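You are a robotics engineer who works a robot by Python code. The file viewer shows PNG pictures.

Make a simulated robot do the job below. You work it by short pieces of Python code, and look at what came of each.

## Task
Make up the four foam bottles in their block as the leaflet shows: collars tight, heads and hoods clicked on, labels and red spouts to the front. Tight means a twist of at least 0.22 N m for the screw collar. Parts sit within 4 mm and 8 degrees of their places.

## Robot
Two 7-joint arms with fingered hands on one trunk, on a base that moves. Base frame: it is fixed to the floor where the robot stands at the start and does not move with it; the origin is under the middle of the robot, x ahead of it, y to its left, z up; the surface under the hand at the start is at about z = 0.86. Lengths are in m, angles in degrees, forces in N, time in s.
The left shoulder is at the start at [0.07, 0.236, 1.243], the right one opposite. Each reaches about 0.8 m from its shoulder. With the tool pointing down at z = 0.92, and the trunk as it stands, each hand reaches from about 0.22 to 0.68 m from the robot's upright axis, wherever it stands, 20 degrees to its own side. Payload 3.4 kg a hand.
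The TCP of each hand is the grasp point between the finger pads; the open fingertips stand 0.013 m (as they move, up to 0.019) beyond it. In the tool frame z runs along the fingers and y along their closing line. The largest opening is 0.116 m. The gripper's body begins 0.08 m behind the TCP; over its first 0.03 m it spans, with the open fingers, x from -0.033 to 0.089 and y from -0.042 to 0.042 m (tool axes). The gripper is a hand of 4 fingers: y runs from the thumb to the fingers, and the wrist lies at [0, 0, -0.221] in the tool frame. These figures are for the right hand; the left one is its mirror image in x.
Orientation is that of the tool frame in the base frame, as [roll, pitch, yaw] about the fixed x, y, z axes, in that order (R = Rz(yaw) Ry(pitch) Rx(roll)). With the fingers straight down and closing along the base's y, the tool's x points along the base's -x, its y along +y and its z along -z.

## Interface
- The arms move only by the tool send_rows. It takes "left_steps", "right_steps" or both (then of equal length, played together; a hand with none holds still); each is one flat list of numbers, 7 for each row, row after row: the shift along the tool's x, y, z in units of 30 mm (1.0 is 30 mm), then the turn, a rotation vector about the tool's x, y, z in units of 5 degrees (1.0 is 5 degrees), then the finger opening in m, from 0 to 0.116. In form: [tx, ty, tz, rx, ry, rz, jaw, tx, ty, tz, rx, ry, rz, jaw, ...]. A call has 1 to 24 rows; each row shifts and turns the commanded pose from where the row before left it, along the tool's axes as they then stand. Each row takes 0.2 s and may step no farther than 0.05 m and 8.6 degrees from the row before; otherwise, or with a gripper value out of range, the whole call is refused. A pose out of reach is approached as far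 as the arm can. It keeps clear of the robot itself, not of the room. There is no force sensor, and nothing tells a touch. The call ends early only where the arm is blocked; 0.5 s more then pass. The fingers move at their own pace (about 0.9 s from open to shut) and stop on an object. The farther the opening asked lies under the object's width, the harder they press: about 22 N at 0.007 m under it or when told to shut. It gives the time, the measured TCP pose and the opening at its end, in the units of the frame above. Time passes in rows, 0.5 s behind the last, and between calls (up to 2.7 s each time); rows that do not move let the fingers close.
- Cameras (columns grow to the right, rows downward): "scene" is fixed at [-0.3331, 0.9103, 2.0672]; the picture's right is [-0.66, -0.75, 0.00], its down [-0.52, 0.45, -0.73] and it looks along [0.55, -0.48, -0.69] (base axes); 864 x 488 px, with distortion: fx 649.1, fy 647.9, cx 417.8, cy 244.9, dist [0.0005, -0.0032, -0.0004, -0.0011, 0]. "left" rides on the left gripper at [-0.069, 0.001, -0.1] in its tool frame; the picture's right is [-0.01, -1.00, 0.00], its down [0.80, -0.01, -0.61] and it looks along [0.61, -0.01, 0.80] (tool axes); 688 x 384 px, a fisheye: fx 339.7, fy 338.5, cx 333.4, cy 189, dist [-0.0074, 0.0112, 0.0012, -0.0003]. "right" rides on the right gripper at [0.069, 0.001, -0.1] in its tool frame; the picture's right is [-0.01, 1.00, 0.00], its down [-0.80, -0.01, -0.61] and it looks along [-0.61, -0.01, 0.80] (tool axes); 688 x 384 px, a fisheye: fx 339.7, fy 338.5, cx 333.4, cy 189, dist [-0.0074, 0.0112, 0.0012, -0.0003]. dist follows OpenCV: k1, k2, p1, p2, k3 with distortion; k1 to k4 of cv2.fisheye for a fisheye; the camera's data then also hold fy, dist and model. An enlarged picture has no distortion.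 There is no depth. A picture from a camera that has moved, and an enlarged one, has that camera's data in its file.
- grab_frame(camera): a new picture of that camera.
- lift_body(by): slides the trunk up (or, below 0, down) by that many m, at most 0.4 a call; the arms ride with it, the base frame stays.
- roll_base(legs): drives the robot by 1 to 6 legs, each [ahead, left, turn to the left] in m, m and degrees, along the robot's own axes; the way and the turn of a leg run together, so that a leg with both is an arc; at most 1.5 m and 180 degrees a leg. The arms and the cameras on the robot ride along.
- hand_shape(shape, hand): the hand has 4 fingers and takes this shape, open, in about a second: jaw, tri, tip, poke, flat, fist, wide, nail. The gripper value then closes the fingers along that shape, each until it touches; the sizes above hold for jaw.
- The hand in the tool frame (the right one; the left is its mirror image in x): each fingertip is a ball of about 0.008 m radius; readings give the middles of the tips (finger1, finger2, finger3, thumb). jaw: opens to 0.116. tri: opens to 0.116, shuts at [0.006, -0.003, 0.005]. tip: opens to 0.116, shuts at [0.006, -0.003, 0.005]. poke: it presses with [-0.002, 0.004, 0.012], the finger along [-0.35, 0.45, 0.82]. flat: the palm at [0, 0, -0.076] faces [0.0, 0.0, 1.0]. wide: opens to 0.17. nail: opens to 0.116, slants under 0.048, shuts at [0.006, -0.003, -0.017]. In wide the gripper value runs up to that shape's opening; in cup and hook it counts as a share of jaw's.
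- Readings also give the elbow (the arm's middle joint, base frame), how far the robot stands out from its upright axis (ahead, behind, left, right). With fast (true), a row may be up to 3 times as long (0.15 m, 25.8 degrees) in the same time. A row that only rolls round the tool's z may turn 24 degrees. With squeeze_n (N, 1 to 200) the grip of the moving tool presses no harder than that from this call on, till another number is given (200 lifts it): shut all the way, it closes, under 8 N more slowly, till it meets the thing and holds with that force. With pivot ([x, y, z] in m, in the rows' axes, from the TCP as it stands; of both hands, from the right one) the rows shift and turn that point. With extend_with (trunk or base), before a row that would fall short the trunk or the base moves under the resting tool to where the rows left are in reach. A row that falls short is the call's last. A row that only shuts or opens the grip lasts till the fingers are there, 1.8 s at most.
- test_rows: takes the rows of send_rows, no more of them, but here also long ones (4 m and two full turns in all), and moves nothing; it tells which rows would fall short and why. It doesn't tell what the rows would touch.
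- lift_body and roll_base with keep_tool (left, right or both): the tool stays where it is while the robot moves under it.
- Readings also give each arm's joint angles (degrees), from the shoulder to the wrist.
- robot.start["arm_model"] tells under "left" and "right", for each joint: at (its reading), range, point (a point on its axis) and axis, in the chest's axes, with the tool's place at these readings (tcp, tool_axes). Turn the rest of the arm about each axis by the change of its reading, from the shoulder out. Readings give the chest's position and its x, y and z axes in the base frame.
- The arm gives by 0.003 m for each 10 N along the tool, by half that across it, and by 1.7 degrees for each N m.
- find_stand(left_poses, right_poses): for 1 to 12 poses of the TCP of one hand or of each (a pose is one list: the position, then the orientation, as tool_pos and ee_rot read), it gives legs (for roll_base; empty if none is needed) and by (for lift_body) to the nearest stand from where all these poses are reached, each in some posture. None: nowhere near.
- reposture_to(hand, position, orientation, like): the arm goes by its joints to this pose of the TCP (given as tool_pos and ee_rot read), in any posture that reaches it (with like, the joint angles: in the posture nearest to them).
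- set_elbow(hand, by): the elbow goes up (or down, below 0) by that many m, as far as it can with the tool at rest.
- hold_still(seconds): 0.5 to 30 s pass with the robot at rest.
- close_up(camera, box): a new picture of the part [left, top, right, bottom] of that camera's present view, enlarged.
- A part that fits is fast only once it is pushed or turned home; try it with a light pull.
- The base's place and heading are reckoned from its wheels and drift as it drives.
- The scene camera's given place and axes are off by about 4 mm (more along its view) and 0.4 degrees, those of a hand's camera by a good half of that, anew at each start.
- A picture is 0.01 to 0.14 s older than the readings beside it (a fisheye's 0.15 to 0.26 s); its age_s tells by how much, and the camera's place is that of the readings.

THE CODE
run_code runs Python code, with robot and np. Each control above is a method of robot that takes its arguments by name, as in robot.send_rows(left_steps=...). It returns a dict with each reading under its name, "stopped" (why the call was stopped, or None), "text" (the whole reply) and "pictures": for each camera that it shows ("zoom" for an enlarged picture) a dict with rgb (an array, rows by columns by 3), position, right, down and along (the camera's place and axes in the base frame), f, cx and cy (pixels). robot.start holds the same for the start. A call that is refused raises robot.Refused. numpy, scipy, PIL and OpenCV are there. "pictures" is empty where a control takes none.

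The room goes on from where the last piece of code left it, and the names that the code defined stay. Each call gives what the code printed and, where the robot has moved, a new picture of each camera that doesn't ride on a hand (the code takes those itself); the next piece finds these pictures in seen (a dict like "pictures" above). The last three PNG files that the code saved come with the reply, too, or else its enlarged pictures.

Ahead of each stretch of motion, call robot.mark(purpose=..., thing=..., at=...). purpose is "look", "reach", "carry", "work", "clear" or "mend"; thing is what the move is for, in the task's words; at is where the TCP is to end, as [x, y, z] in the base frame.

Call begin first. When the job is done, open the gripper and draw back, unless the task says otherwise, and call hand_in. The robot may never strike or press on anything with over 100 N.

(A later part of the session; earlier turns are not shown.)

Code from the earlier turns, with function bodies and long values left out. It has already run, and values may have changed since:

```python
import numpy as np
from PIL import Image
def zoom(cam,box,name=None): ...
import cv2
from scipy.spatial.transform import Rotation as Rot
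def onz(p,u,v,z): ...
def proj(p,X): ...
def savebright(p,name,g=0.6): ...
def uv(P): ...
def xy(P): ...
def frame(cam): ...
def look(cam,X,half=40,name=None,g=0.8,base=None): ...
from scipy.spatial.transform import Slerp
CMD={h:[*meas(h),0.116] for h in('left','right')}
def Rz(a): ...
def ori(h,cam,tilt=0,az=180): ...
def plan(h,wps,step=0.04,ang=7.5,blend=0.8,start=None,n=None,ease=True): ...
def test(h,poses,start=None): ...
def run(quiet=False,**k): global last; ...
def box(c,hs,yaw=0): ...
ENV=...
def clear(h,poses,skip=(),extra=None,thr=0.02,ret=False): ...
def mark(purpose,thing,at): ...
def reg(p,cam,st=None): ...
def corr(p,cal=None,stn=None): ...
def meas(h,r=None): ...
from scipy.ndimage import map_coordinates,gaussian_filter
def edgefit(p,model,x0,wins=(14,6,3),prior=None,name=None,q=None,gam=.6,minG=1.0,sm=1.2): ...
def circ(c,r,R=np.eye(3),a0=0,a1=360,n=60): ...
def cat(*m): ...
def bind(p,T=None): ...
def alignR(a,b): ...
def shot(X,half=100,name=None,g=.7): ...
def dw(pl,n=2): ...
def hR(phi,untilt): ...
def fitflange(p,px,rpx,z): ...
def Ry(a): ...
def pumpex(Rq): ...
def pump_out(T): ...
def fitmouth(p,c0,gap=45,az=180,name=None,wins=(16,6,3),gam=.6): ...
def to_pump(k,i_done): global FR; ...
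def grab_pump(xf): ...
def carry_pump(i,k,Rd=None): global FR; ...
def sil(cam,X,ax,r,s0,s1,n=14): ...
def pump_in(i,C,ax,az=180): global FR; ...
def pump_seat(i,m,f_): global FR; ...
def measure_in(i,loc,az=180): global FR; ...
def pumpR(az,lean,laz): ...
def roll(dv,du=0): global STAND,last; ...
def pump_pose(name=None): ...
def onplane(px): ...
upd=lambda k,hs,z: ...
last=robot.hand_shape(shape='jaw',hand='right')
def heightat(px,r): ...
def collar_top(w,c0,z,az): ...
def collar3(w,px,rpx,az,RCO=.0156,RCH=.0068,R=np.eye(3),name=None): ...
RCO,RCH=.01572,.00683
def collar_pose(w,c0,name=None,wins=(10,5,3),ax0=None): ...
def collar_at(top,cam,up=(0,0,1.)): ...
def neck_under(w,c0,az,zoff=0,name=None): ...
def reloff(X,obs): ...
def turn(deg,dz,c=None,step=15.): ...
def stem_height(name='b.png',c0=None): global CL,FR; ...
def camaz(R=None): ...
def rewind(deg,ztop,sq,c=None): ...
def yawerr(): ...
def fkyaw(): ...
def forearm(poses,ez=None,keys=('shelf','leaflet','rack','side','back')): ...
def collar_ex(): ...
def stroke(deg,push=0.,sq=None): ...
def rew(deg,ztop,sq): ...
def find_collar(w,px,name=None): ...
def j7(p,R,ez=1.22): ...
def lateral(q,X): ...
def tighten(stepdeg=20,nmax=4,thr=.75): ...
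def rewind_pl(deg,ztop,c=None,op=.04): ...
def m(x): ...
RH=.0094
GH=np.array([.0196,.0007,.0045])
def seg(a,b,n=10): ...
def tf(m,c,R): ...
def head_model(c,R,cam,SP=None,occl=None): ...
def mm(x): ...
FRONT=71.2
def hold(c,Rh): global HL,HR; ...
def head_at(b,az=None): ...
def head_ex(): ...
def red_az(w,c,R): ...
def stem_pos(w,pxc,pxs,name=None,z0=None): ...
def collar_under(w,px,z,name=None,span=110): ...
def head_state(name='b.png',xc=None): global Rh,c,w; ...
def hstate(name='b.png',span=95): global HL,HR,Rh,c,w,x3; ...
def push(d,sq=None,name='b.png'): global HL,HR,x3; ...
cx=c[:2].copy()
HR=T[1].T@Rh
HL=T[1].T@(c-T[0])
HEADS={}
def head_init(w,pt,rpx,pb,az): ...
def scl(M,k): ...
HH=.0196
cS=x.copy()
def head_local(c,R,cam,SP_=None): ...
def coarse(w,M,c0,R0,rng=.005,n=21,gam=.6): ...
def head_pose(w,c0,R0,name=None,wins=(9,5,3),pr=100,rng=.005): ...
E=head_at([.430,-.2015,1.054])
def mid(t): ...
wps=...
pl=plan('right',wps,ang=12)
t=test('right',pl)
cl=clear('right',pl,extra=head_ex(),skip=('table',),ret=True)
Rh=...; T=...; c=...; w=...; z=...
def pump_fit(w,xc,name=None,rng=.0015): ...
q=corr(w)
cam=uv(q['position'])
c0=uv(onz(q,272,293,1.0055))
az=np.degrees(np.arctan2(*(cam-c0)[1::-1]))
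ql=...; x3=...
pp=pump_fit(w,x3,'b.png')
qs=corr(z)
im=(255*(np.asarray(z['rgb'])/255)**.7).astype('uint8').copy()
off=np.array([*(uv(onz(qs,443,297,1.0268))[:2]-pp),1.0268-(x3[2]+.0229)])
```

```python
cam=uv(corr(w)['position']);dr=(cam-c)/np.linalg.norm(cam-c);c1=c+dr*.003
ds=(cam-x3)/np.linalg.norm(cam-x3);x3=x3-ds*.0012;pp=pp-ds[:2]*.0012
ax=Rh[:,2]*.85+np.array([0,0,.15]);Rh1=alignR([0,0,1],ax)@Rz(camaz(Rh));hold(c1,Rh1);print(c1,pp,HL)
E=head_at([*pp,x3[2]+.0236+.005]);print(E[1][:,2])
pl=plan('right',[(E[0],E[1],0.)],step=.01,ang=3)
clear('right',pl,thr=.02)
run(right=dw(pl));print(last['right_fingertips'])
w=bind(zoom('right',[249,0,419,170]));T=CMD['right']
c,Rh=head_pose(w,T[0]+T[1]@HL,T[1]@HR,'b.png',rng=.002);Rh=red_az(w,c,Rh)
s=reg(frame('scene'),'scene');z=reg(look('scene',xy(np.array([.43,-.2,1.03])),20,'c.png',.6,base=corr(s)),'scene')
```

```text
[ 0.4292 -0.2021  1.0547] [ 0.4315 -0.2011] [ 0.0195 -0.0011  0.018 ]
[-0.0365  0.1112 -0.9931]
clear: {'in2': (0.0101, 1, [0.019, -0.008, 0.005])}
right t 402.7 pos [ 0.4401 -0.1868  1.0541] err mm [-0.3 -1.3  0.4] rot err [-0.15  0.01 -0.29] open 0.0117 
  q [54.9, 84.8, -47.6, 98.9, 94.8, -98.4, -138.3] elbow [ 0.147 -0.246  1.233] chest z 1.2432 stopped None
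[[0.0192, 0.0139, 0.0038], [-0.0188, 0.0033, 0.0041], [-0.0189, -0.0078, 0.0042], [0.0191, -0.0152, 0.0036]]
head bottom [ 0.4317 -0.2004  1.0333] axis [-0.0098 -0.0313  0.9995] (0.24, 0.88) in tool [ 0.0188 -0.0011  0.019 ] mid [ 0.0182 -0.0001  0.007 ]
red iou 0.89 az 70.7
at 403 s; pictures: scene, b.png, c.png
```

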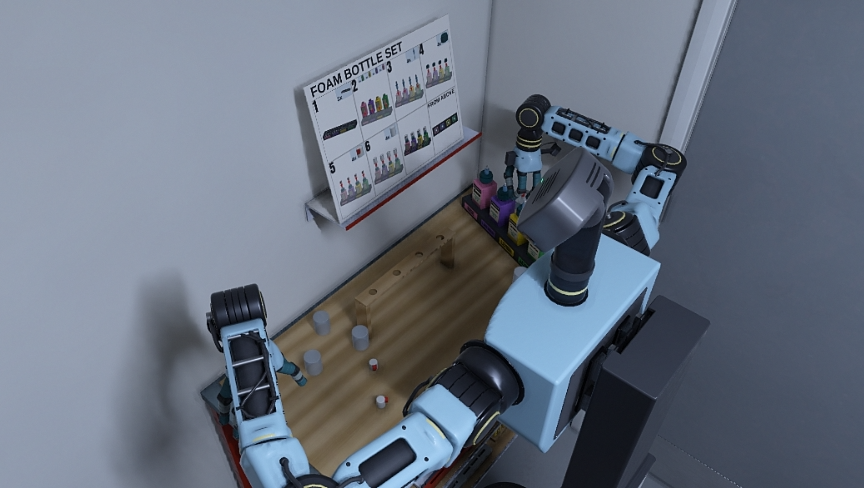

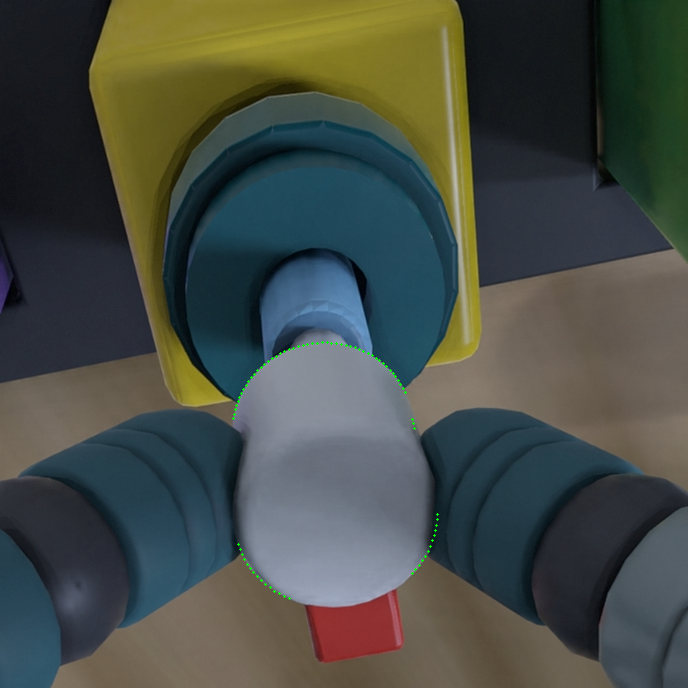

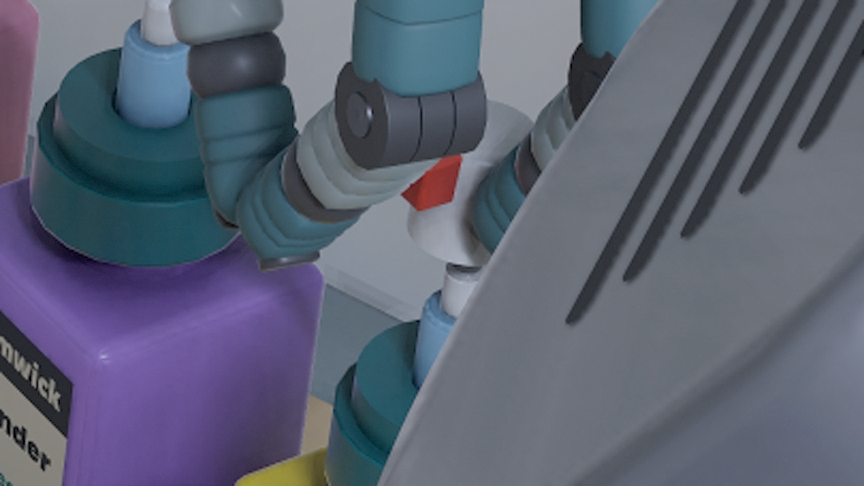

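```python
q=corr(w);cam=uv(q['position']);c0=uv(onz(q,312,295,1.005));az=np.degrees(np.arctan2(*(cam-c0)[1::-1]))
x3,ql=edgefit(w,lambda x:cat(circ(x,RCO,a0=az+45,a1=az+120,n=30),circ(x,RCO,a0=az-120,a1=az-45,n=30),circ(x,RCH,a0=az-85,a1=az+85,n=50)),c0,wins=(7,4,3),gam=.5,name='a.png');print('collar',c0,x3,ql)
stem=x3[:2]+[.0008,.0003];print('hand: stem-head',(stem-c[:2])*1000)
qs=corr(z);cs=uv(qs['position']);ls=lateral(qs,c);up=np.array([0,0,1.])
hb,q1=edgefit(z,lambda x:circ([x[0],x[1],1.0325],RH,a0=20,a1=135,n=40),uv(onz(qs,467,230,1.0325))[:2],wins=(6,3),name='b.png',gam=.8)
def leftsil(x,r,z0,z1):
    A,B=sil(cs,np.array([*x,1.]),up,r,z0,z1,10);k=(A[:,:2]-x)@ls>0;return A[k],B[k]
s0=uv(onz(qs,468,272,1.0268))[:2]
t,q2=edgefit(z,lambda t:cat(leftsil(s0+t[0]*ls,.0034,.019,.025),leftsil(s0+t[0]*ls,.0062,.008,.015)),[0.],wins=(6,3),name='c.png',gam=.8)
print(hb,q1,s0+t[0]*ls,q2,'scene lateral stem-head mm',((s0+t[0]*ls-hb)@ls)*1000,ls)
lh=lateral(q,c);d=np.linalg.solve(np.array([lh,ls]),[lh@(stem-c[:2]),(s0+t[0]*ls-hb)@ls]);print('offset',d*1000)
```

```text
collar [ 0.4295 -0.2029  1.005 ] [ 0.4296 -0.2018  1.0057] (0.35, 0.69)
hand: stem-head [-1.3177 -1.1471]
[ 0.4296 -0.2045] (0.32, 0.95) [ 0.4266 -0.2015] (0.2, 0.95) scene lateral stem-head mm -1.2025289408537234 [0.8752 0.4837]
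offset [-1.0821 -0.528 ]
at 403 s; pictures: a.png, b.png, c.png
```

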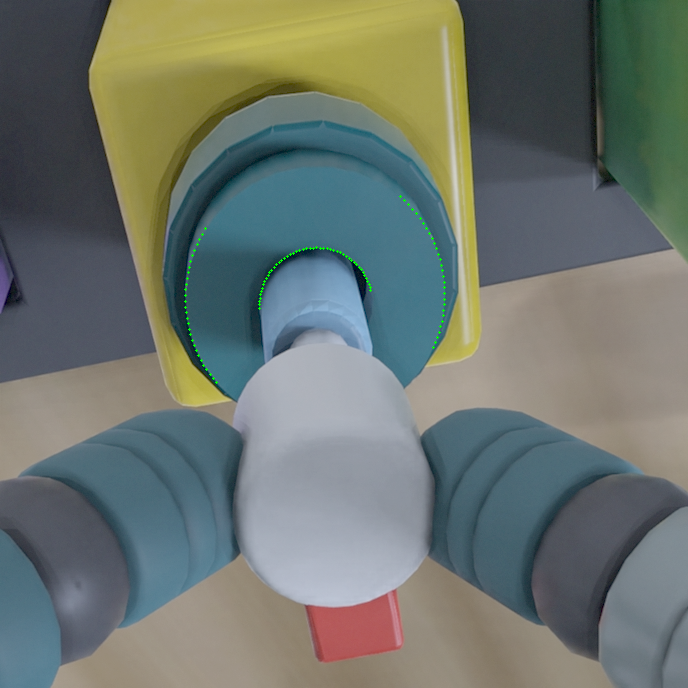

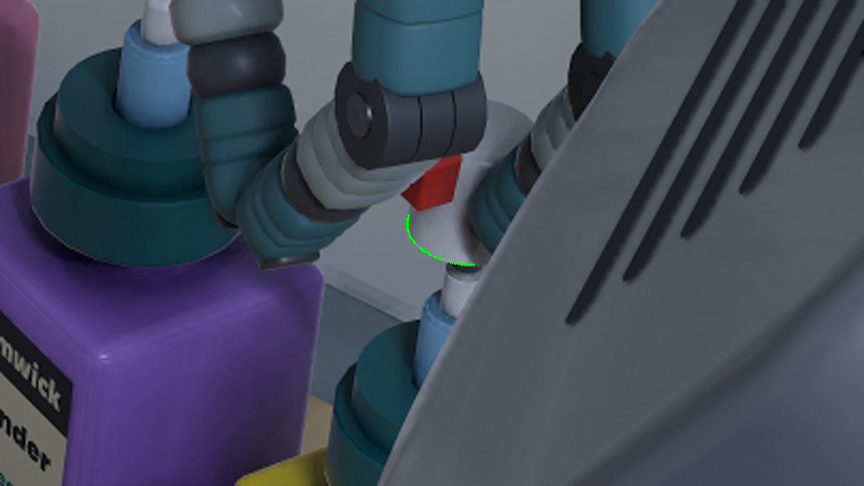

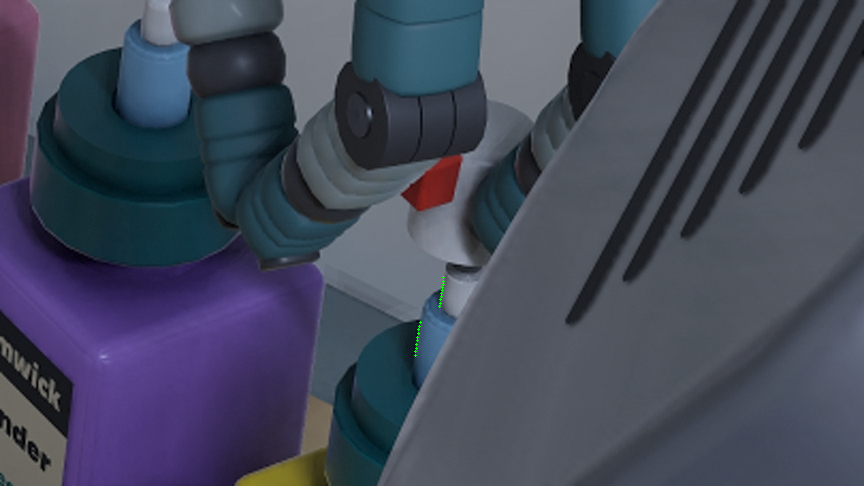

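```python
ax=Rh[:,2]*.6+np.array([0,0,.4]);hold(c,alignR([0,0,1],ax)@Rz(camaz(Rh)));tg=c[:2]+[-.0012,-.0008]
E1=head_at([*tg,c[2]-.001]);E2=head_at([*tg,c[2]-.0045]);E3=head_at([*tg,c[2]-.0078])
run(right=dw([(*E1,0.),(*E1,0.),(*E2,0.),(*E3,0.)],2))
def hstate(name='b.png',span=105,hole=(-80,80)):
    global w,c,Rh,x3
    w=bind(zoom('right',[249,0,419,170]));T=CMD['right']
    c,Rh=head_pose(w,T[0]+T[1]@HL,T[1]@HR,name,rng=.0015);Rh=red_az(w,c,Rh)
    cam=uv(corr(w)['position']);az=np.degrees(np.arctan2(*(cam-x3)[1::-1]))
    M=cat(circ([0,0,0],RCO,a0=az+40,a1=az+span,n=30),circ([0,0,0],RCO,a0=az-span,a1=az-40,n=30),circ([0,0,0],RCH,a0=az+hole[0],a1=az+hole[1],n=50))
    c0=coarse(w,M,x3,np.eye(3),.002,17,gam=.5)
    x3,ql=edgefit(w,lambda x:tf(M,np.array(x),np.eye(3)),c0,wins=(5,3),gam=.5,name='a.png')
    print('collar',x3,ql,'head over collar %.1f mm'%((c[2]-x3[2])*1000),'offset',((c-x3)[:2]*1000).round(1),last['right_fingertips'])
hstate()
s=reg(frame('scene'),'scene');z=reg(look('scene',xy(np.array([.43,-.2,1.03])),20,'c.png',.6,base=corr(s)),'scene')
```

```text
right t 404.5 pos [ 0.4383 -0.1859  1.0445] err mm [-0.9 -0.1 -1.1] rot err [ 0.3  -0.22 -0.31] open 0.011 
  q [54.1, 85.0, -48.1, 99.6, 94.0, -97.4, -138.4] elbow [ 0.145 -0.248  1.232] chest z 1.2432 stopped None
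head bottom [ 0.4307 -0.2009  1.0255] axis [ 0.0207 -0.0298  0.9993] (0.22, 0.92) in tool [ 0.0184 -0.0011  0.019 ] mid [ 0.0179 -0.0005  0.007 ]
red iou 0.9 az 73.2
collar [ 0.4298 -0.2015  1.0052] (0.39, 0.69) head over collar 20.3 mm offset [0.9 0.7] [[0.0184, 0.0128, 0.0039], [-0.0188, 0.0033, 0.0041], [-0.0189, -0.0078, 0.0042], [0.018, -0.0145, 0.0036]]
at 405 s; pictures: scene, b.png, a.png, c.png
```

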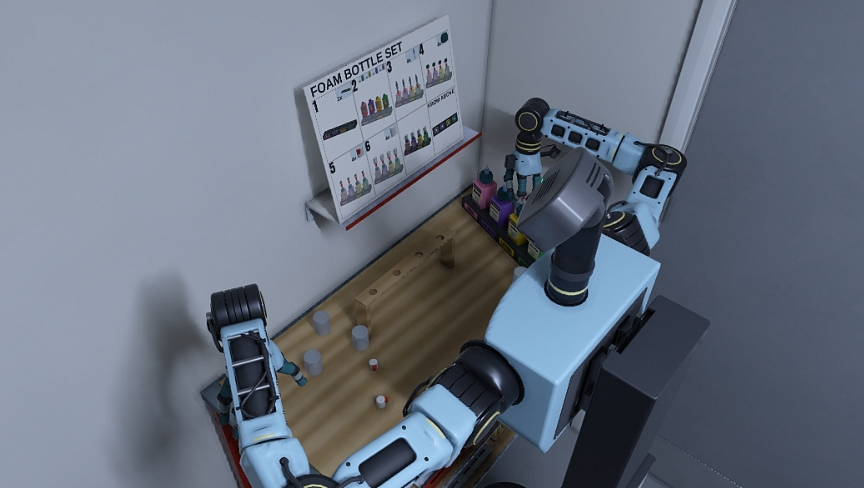

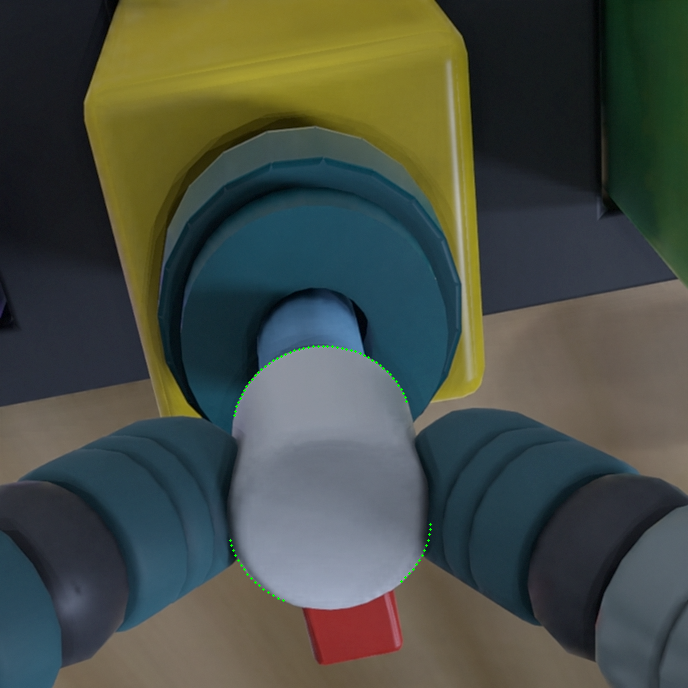

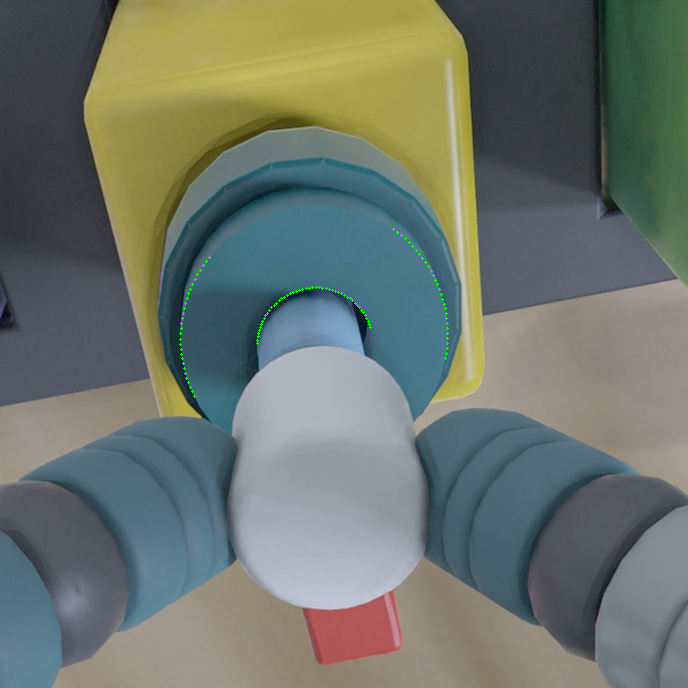

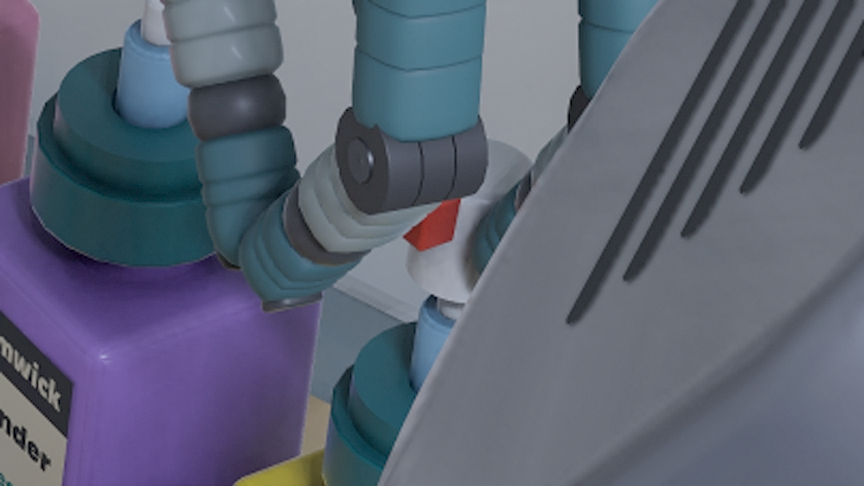

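```python
def push(d,sq=None,dyaw=0.,**k):
    global HL,HR,cx,x3
    hold(c,Rh);cx=c[:2].copy();T=list(CMD['right']);n=int(np.ceil(abs(d)/.003));C=np.array([*cx,0])
    pl=[(C+Rz(dyaw*min(1,2*(i+1)/n))@(T[0]-C)+[0,0,-d*(i+1)/n],Rz(dyaw*min(1,2*(i+1)/n))@T[1],0.) for i in range(n)]
    run(right=dw(pl,2),**({'squeeze_n':sq} if sq else {}))
    e=meas('right')[0][2]-CMD['right'][0][2];x3=np.array([x3[0],x3[1],min(1.0048-e,c[2]-d-.0135) if d>0 else c[2]-d-.0145])
    hstate(**k)
mark('work','head on the lemon bottle',CMD['right'][0]+[0,0,-.012])
push(.011,22,-1.5)
s=reg(frame('scene'),'scene');z=reg(look('scene',xy(np.array([.43,-.2,1.03])),20,'c.png',.6,base=corr(s)),'scene')
```

```text
right t 406.4 pos [ 0.4398 -0.1868  1.0379] err mm [ 0.2 -0.7  3.3] rot err [-0.14  0.02 -0.21] open 0.0114 
  q [53.2, 84.8, -48.6, 99.6, 93.3, -96.1, -137.1] elbow [ 0.145 -0.249  1.23 ] chest z 1.244 stopped None
head bottom [ 0.4304 -0.2013  1.0148] axis [0.0495 0.0419 0.9979] (0.15, 0.9) in tool [ 0.0189 -0.001   0.0186] mid [ 0.0175 -0.0003  0.0068]
red iou 0.85 az 72.2
collar [ 0.4295 -0.202   1.002 ] (0.37, 0.72) head over collar 12.8 mm offset [0.9 0.7] [[0.0184, 0.0128, 0.0039], [-0.0188, 0.0033, 0.0041], [-0.0189, -0.0078, 0.0042], [0.0183, -0.0146, 0.0036]]
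at 406 s; pictures: scene, b.png, a.png, c.png
```

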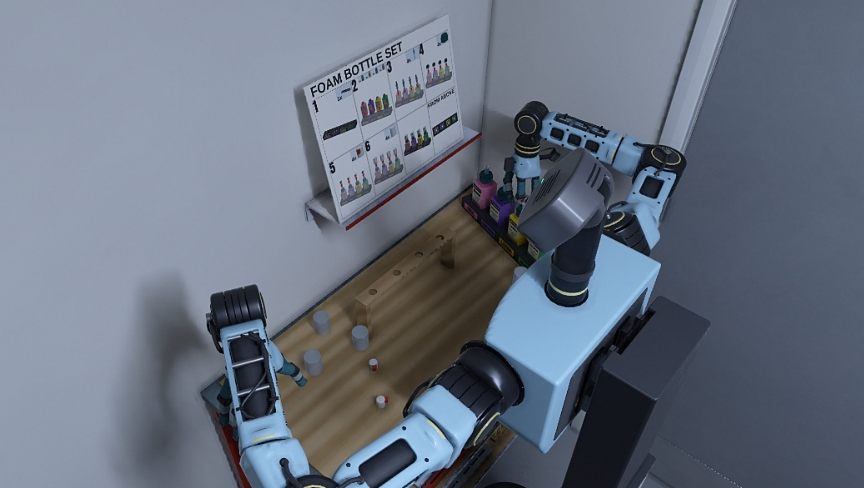

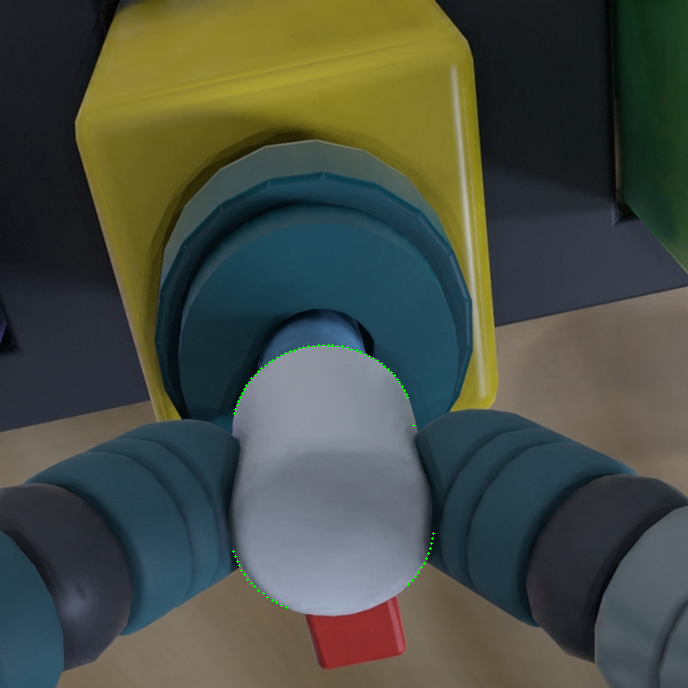

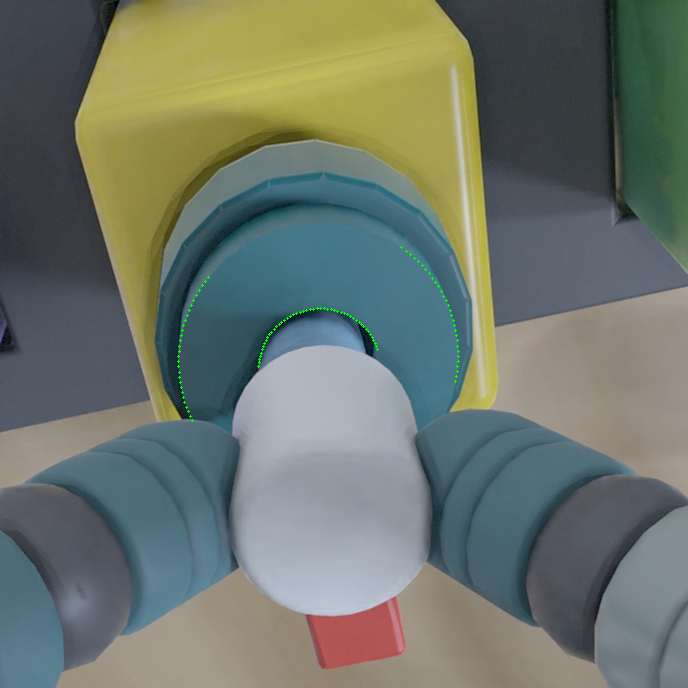

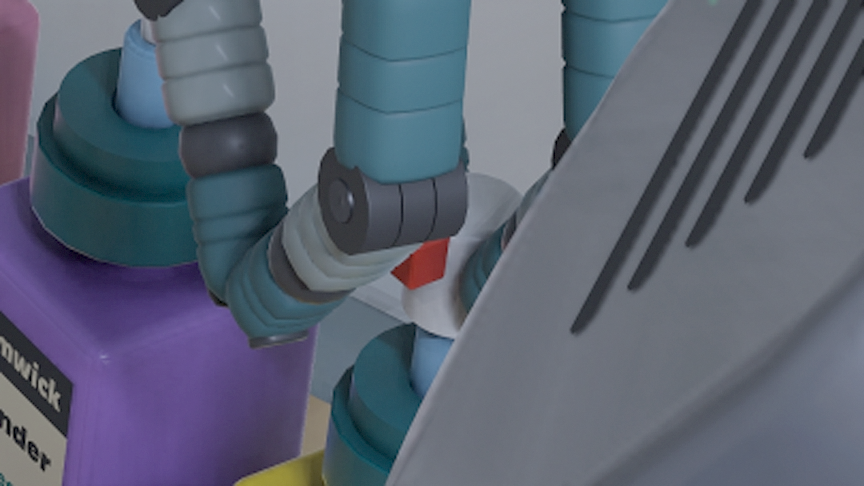

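```python
z_prev=z
push(.0038)
s=reg(frame('scene'),'scene');z=reg(look('scene',xy(np.array([.43,-.2,1.03])),20,None,.6,base=corr(s)),'scene')
def crop(p,b=(330,200,530,420),k=3): return np.asarray(Image.fromarray((255*(np.asarray(p['rgb'])/255)**.6).astype('uint8')).crop(b).resize(((b[2]-b[0])*k,(b[3]-b[1])*k),Image.BICUBIC))
Image.fromarray(np.hstack([crop(z_prev),crop(z)])).save('c.png')
```

```text
right t 407.8 pos [ 0.4392 -0.1868  1.0346] err mm [-0.3 -0.7  3.8] rot err [-0.32 -0.11 -0.12] open 0.0114 
  q [53.0, 84.6, -48.7, 99.6, 93.0, -95.9, -137.0] elbow [ 0.145 -0.249  1.23 ] chest z 1.2443 stopped None
head bottom [ 0.4303 -0.2017  1.0115] axis [0.0528 0.0627 0.9966] (0.17, 0.99) in tool [ 0.0193 -0.0011  0.0181] mid [ 0.0176 -0.0003  0.0062]
red iou 0.84 az 72.2
collar [ 0.4295 -0.2022  0.9999] (0.34, 0.75) head over collar 11.6 mm offset [0.9 0.5] [[0.0184, 0.0128, 0.0039], [-0.0188, 0.0033, 0.0041], [-0.0189, -0.0078, 0.0042], [0.0183, -0.0146, 0.0036]]
at 408 s; pictures: scene, b.png, a.png, c.png
```

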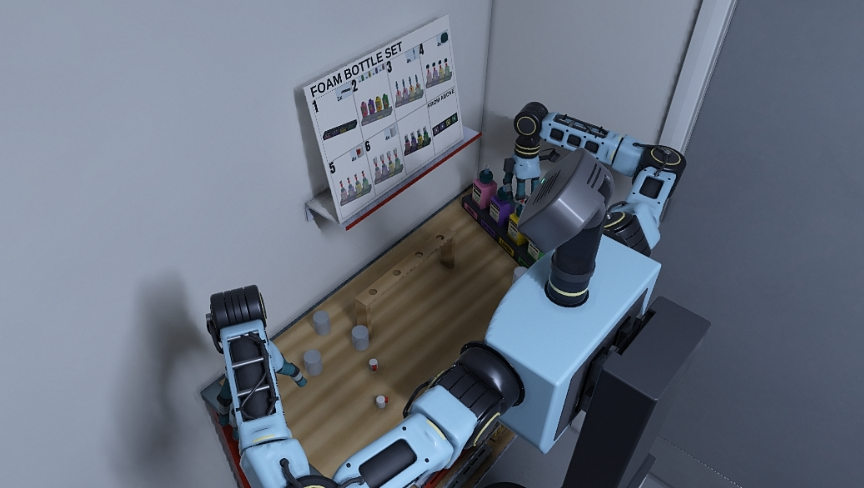

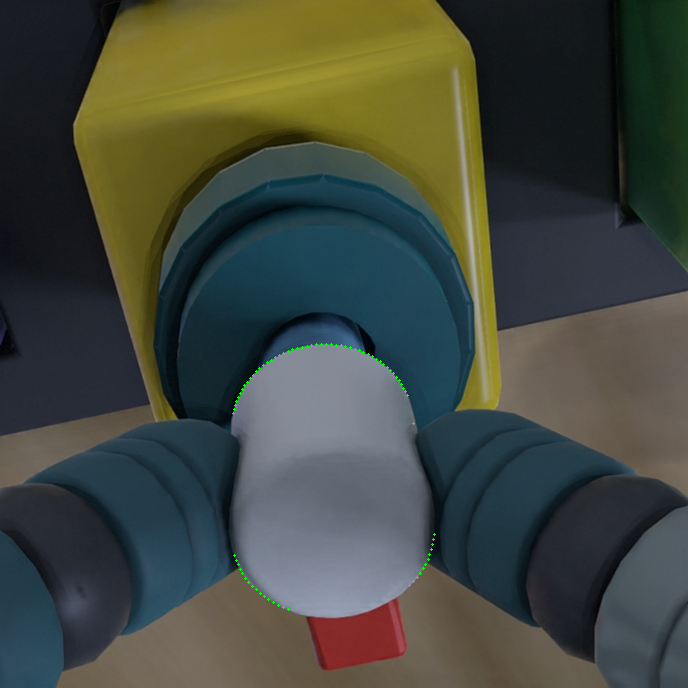

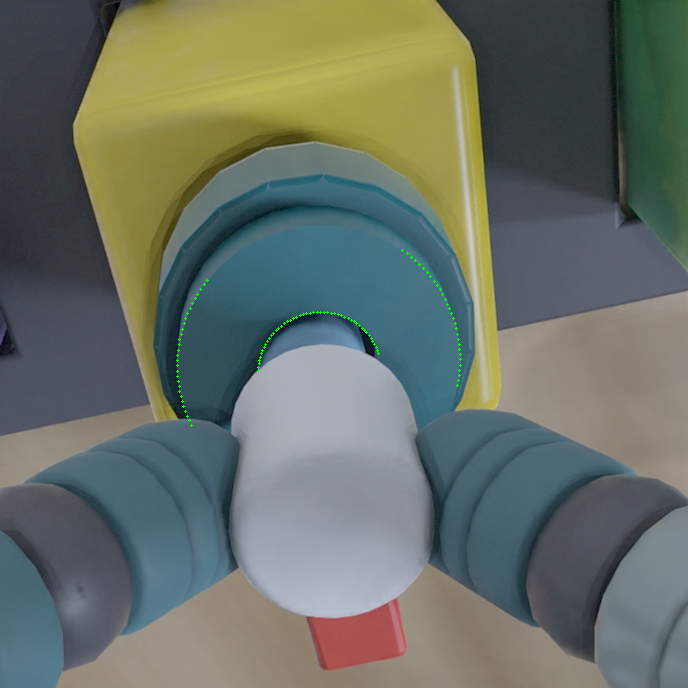

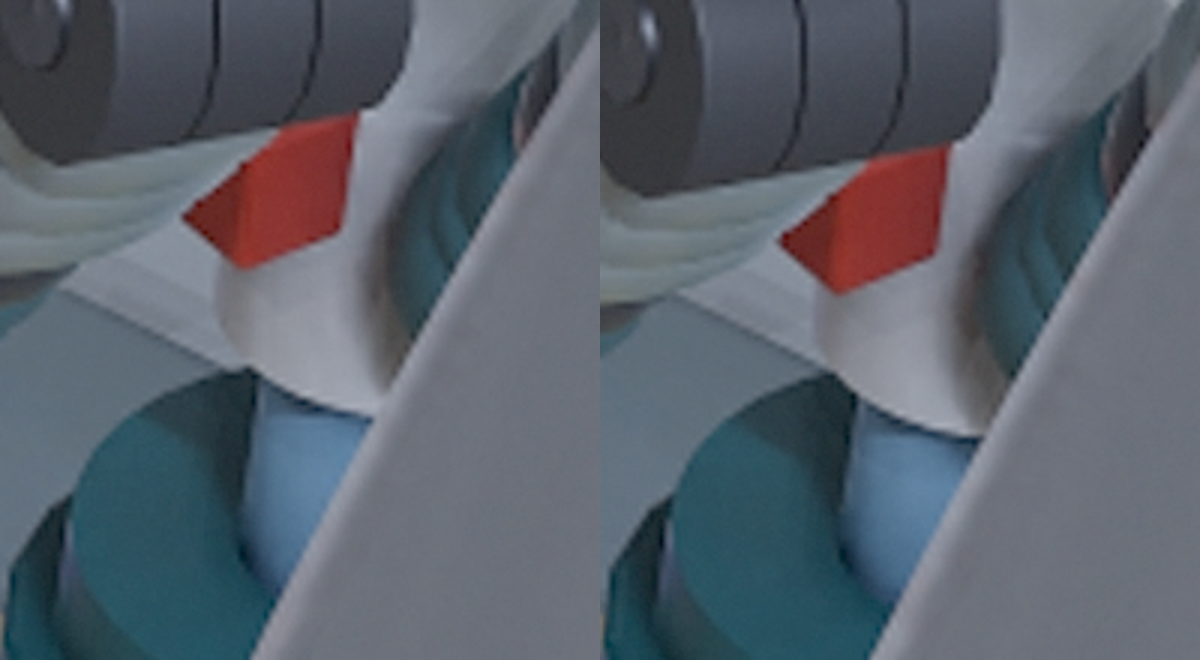

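```python
z_prev=z
push(.0035)
s=reg(frame('scene'),'scene');z=reg(look('scene',xy(np.array([.43,-.2,1.03])),20,None,.6,base=corr(s)),'scene')
Image.fromarray(np.hstack([crop(z_prev),crop(z)])).save('c.png')
```

```text
right t 408.8 pos [ 0.4399 -0.1861  1.0355] err mm [0.3 0.  8.2] rot err [-0.59 -0.18 -0.13] open 0.0115 
  q [52.9, 84.6, -48.7, 99.4, 92.8, -95.7, -137.2] elbow [ 0.145 -0.249  1.23 ] chest z 1.2447 stopped None
head bottom [ 0.43   -0.2023  1.0095] axis [0.0409 0.0301 0.9987] (0.11, 0.96) in tool [ 0.0198 -0.001   0.0166] mid [ 0.0185 -0.0003  0.0047]
red iou 0.88 az 71.2
collar [ 0.4292 -0.2025  0.9969] (0.36, 0.72) head over collar 12.5 mm offset [0.8 0.2] [[0.0188, 0.0134, 0.0025], [-0.0188, 0.0033, 0.0041], [-0.0189, -0.0078, 0.0042], [0.0194, -0.0142, 0.0031]]
at 409 s; pictures: scene, b.png, a.png, c.png
```

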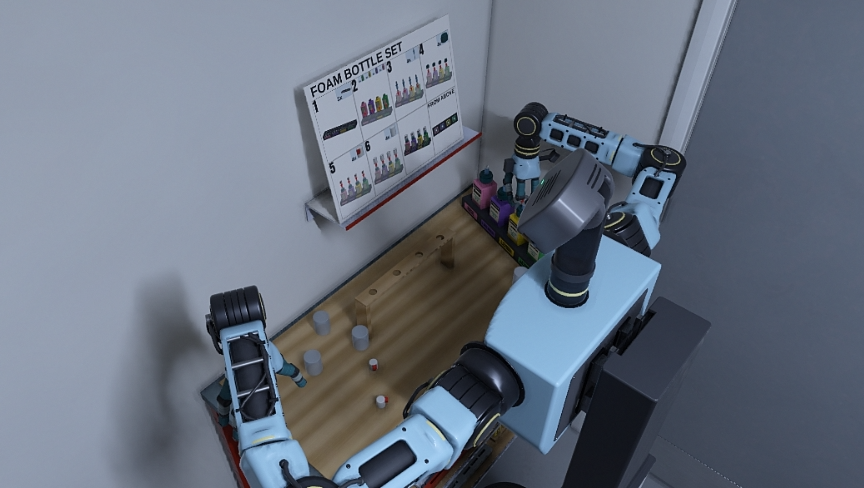

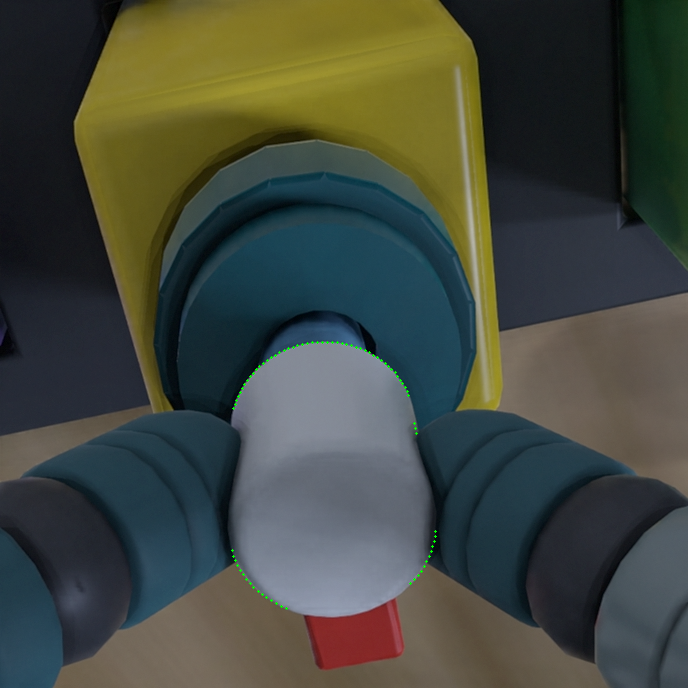

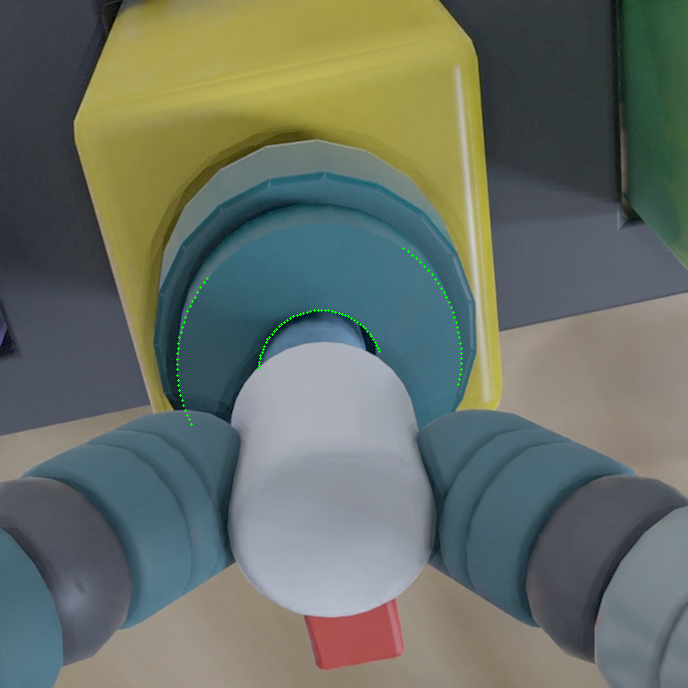

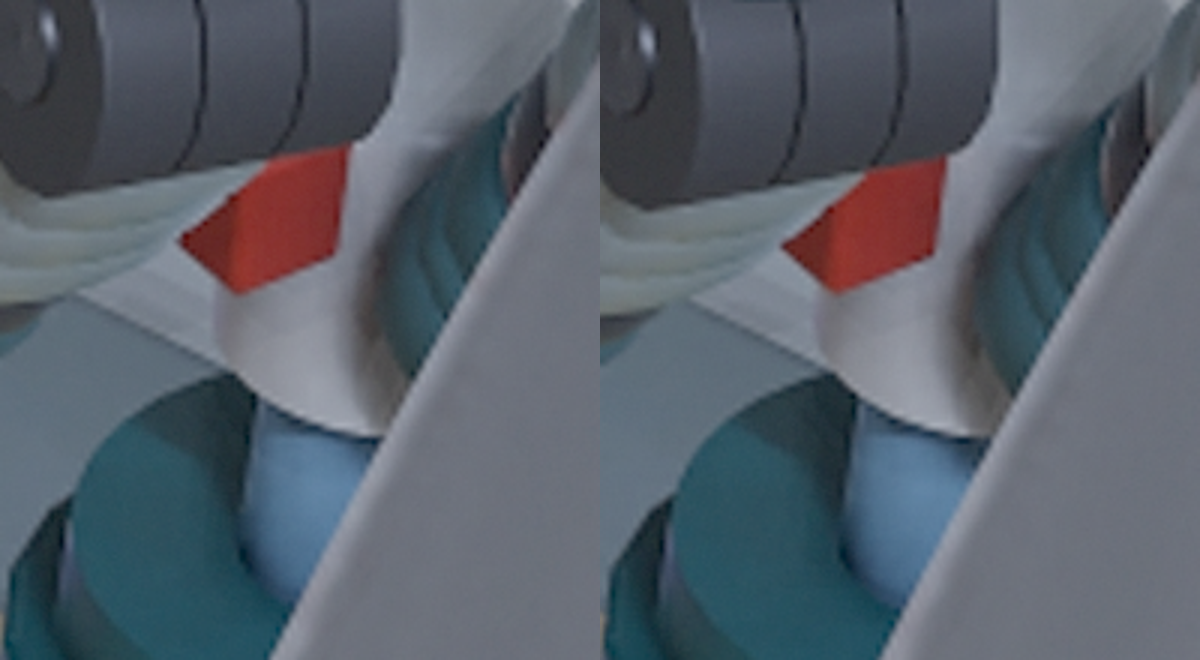

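```python
z_prev=z
push(-.012)
s=reg(frame('scene'),'scene');z=reg(look('scene',xy(np.array([.43,-.2,1.03])),20,None,.6,base=corr(s)),'scene')
Image.fromarray(np.hstack([crop(z_prev),crop(z)])).save('c.png')
FR=frame('right');wj=bind(shot([.3505,-.174,1.02],50,'b.png',.6));savebright(FR,'a.png',.6)
```

```text
right t 410.2 pos [ 0.4384 -0.1868  1.0379] err mm [-1.1 -0.7 -1.4] rot err [ 0.12 -0.13 -0.21] open 0.0112 
  q [53.2, 84.9, -48.2, 99.6, 93.7, -96.3, -137.2] elbow [ 0.146 -0.249  1.233] chest z 1.2449 stopped None
head bottom [ 0.43   -0.2021  1.0204] axis [0.0213 0.007  0.9997] (0.15, 0.91) in tool [ 0.0198 -0.001   0.0177] mid [ 0.0189 -0.0002  0.0058]
red iou 0.9 az 70.1
collar [ 0.4291 -0.2023  1.0073] (0.38, 0.72) head over collar 13.1 mm offset [0.8 0.2] [[0.0189, 0.0134, 0.0045], [-0.0188, 0.0033, 0.0041], [-0.0189, -0.0078, 0.0042], [0.0194, -0.0142, 0.0031]]
at 410 s; pictures: scene, c.png, b.png, a.png
```

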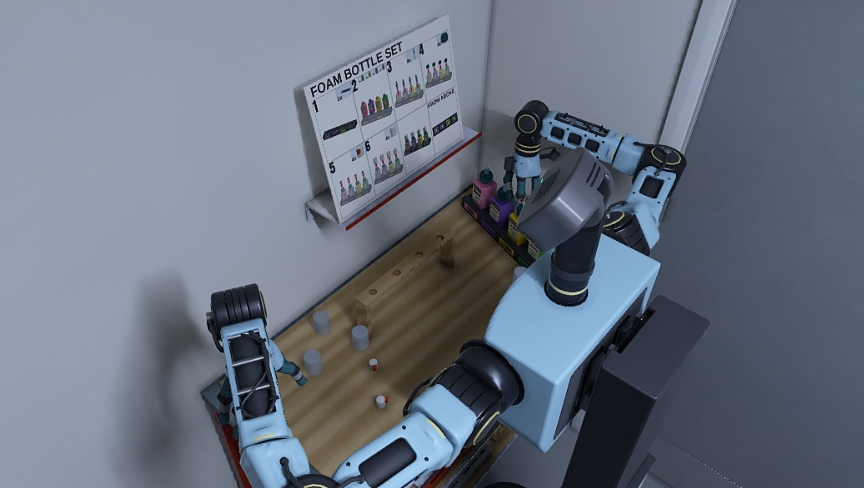

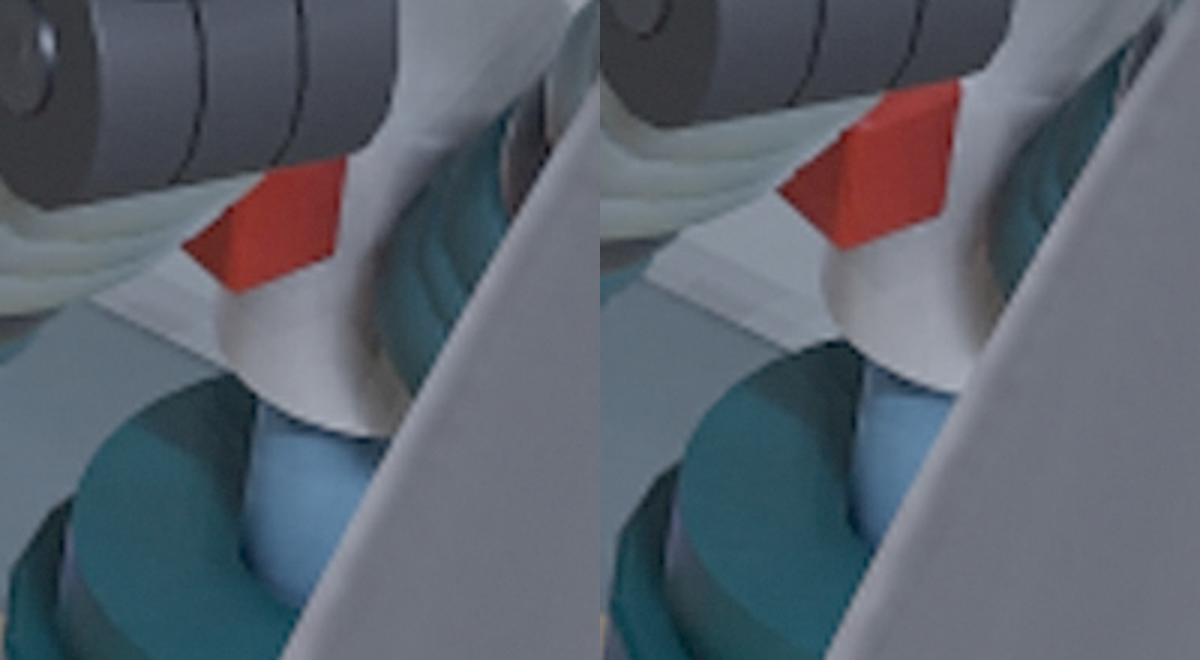

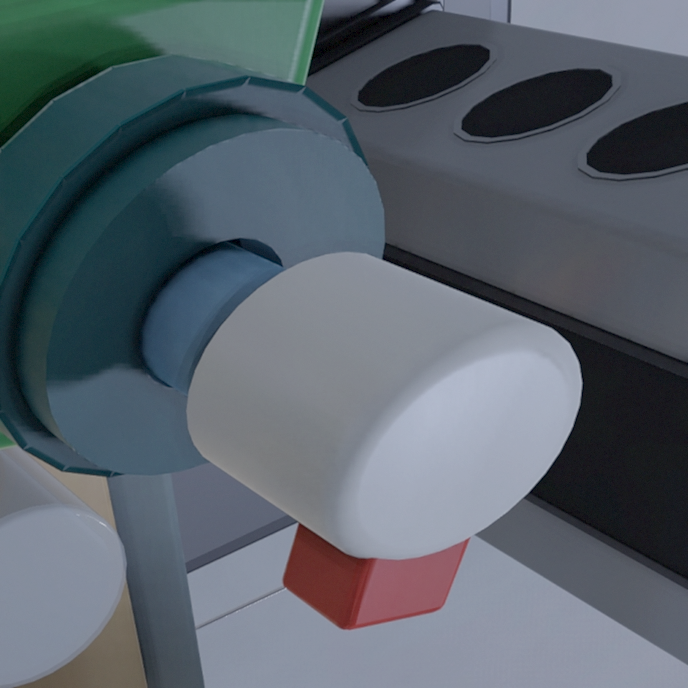

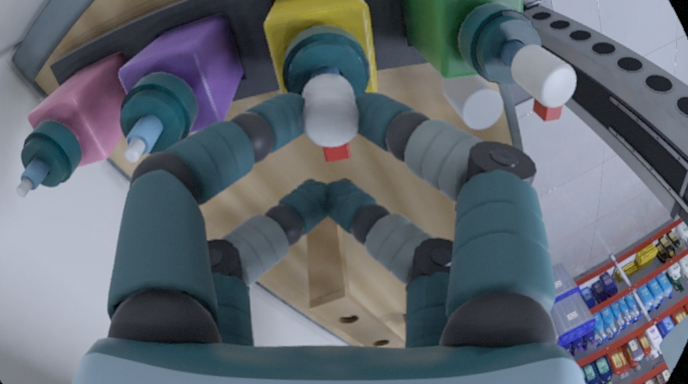

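```python
def side_measure(wj,pxc,pxh,off=(0,0),name='a.png',spout=FRONT):
    q=corr(wj);cam=uv(q['position']);c0=uv(onz(q,*pxc,1.005));az=np.degrees(np.arctan2(*(cam-c0)[1::-1]))
    M=cat(circ([0,0,0],RCO,a0=az-135,a1=az+135,n=90),circ([0,0,0],RCH,a0=az-80,a1=az+80,n=30))
    xc,ql=edgefit(wj,lambda x:tf(M,np.array(x),np.eye(3)),coarse(wj,M,c0,np.eye(3),.003,25,gam=.5),wins=(8,4,3),gam=.5,name=name);print('collar',xc,ql)
    h0=xc+[0,0,.0135];R0=Rz(spout);M=head_local(h0,R0,cam)
    xh,q2=edgefit(wj,lambda x:tf(M,np.array(x),R0),coarse(wj,M,h0,R0,.003,25),wins=(8,4,3),gam=.8,name='b.png');print('head free',xh,q2,(xh-xc)*1000)
    r=(xh-cam);t=(xc[:2]+off-cam[:2])@r[:2]/(r[:2]@r[:2]);X=cam+r*t;print('coaxial: head over collar',((X-xc)*1000).round(2));red_az(wj,xh,R0)
side_measure(wj,(215,305),None,off=np.array([.0006,-.0003]))
```

```text
collar [ 0.3498 -0.1756  1.0059] (0.29, 0.79)
head free [ 0.3508 -0.1764  1.0213] (0.52, 0.88) [ 1.0289 -0.7284 15.4284]
coaxial: head over collar [ 0.66 -0.25 14.72]
red iou 0.87 az 72.2
at 410 s; pictures: a.png, b.png
```

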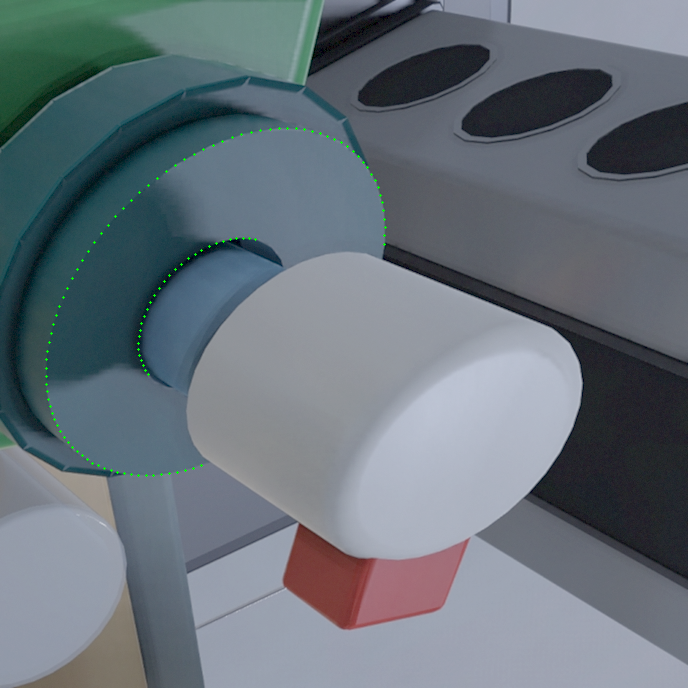

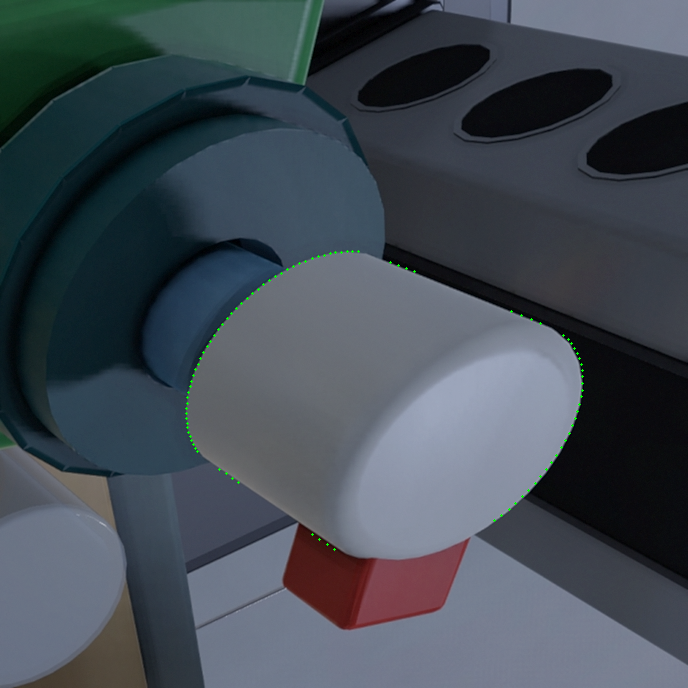

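```python
ENV['top2']=box([.430,-.202,1.028],[.009,.009,.011])
T=CMD['right'];p0=T[0]+[0,0,-.0035];S0=[p0,T[1],.036]
cb,a=HEADS['B'];cb=cb+[.002,0,0];Rb=ori('right',297);Gb=cb+[0,0,.012]-Rb@GH
print(clear('right',[(Gb,Rb,.034)],skip=('headB',),thr=.03))
wps=[(p0+[0,0,.028],None,.036,.025),([.43,-.13,1.065],ori('right',243),.034),([.405,.20,1.01],ori('right',272),.034),(Gb+[-.012,-.015,.06],ori('right',293),.034,.04),(Gb+[0,0,.03],Rb,.034,.025)]
pl=plan('right',wps,start=S0,step=.048)
clear('right',pl,thr=.025);t=test('right',pl+plan('right',[(Gb,Rb,None)],start=pl[-1]));print(t)
cl=clear('right',pl,skip=('top2','in2','coll2','yellowN','headB','table'),ret=True)
if 'every row' in t and min(v[0] for v in cl.values())>.012:
    mark('clear','head on the lemon bottle',pl[1][0])
    run(right=[(p0,T[1],0.),(p0,T[1],0.),tuple(S0)]+pl[:3],quiet=True)
    mark('reach','head for the rose bottle',Gb)
    run(right=dw(pl[3:]))
    FR=frame('right');savebright(FR,'a.png',.6)
    w=bind(zoom('right',[274,20,394,140]))
    c,Rh=head_pose(w,cb,Rz(a),'b.png',wins=(14,7,3),pr=10000,rng=.007);Rh=red_az(w,c,Rh)
```

```text
clear: {'table': (0.0025, 0, [-0.019, -0.025, 0.005]), 'rack': (0.0133, 0, [0.075, 0.0, -0.103]), 'legL': (0.0142, 0, [0.075, 0.0, -0.103]), 'hood1': (0.0163, 0, [0.019, -0.037, -0.02])}
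None
clear: {'rack': (0.0236, 12, [0.019, -0.049, -0.045]), 'headB': (0.0157, 15, [0.019, 0.025, 0.005]), 'hood1': (0.0181, 15, [0.019, -0.031, -0.008]), 'in2': (0.0138, 0, [0.019, -0.026, 0.005]), 'top2': (0.0051, 0, [0.019, -0.026, 0.005])}
every row is in reach
right fingertips at the last pose, as now bent (base frame): [[0.389, 0.392, 0.881], [0.375, 0.428, 0.881], [0.383, 0.434, 0.881], [0.412, 0.408, 0.882]]
right t 416.6 pos [0.4438 0.3582 0.9153] err mm [3.1 1.1 0.8] rot err [ 0.04  0.13 -0.11] open 0.0346 
  q [69.8, -2.9, -86.5, 77.0, 69.4, -89.6, -128.1] elbow [0.358 0.065 1.149] chest z 1.2415 stopped None
head bottom [0.4469 0.3384 0.8683] axis [ 0.0014 -0.0101  0.9999] (0.27, 0.85) in tool [0.0195 0.003  0.0462] mid [0.0196 0.003  0.0342]
red iou 0.9 az 147.0
at 417 s; pictures: scene, a.png, b.png
```

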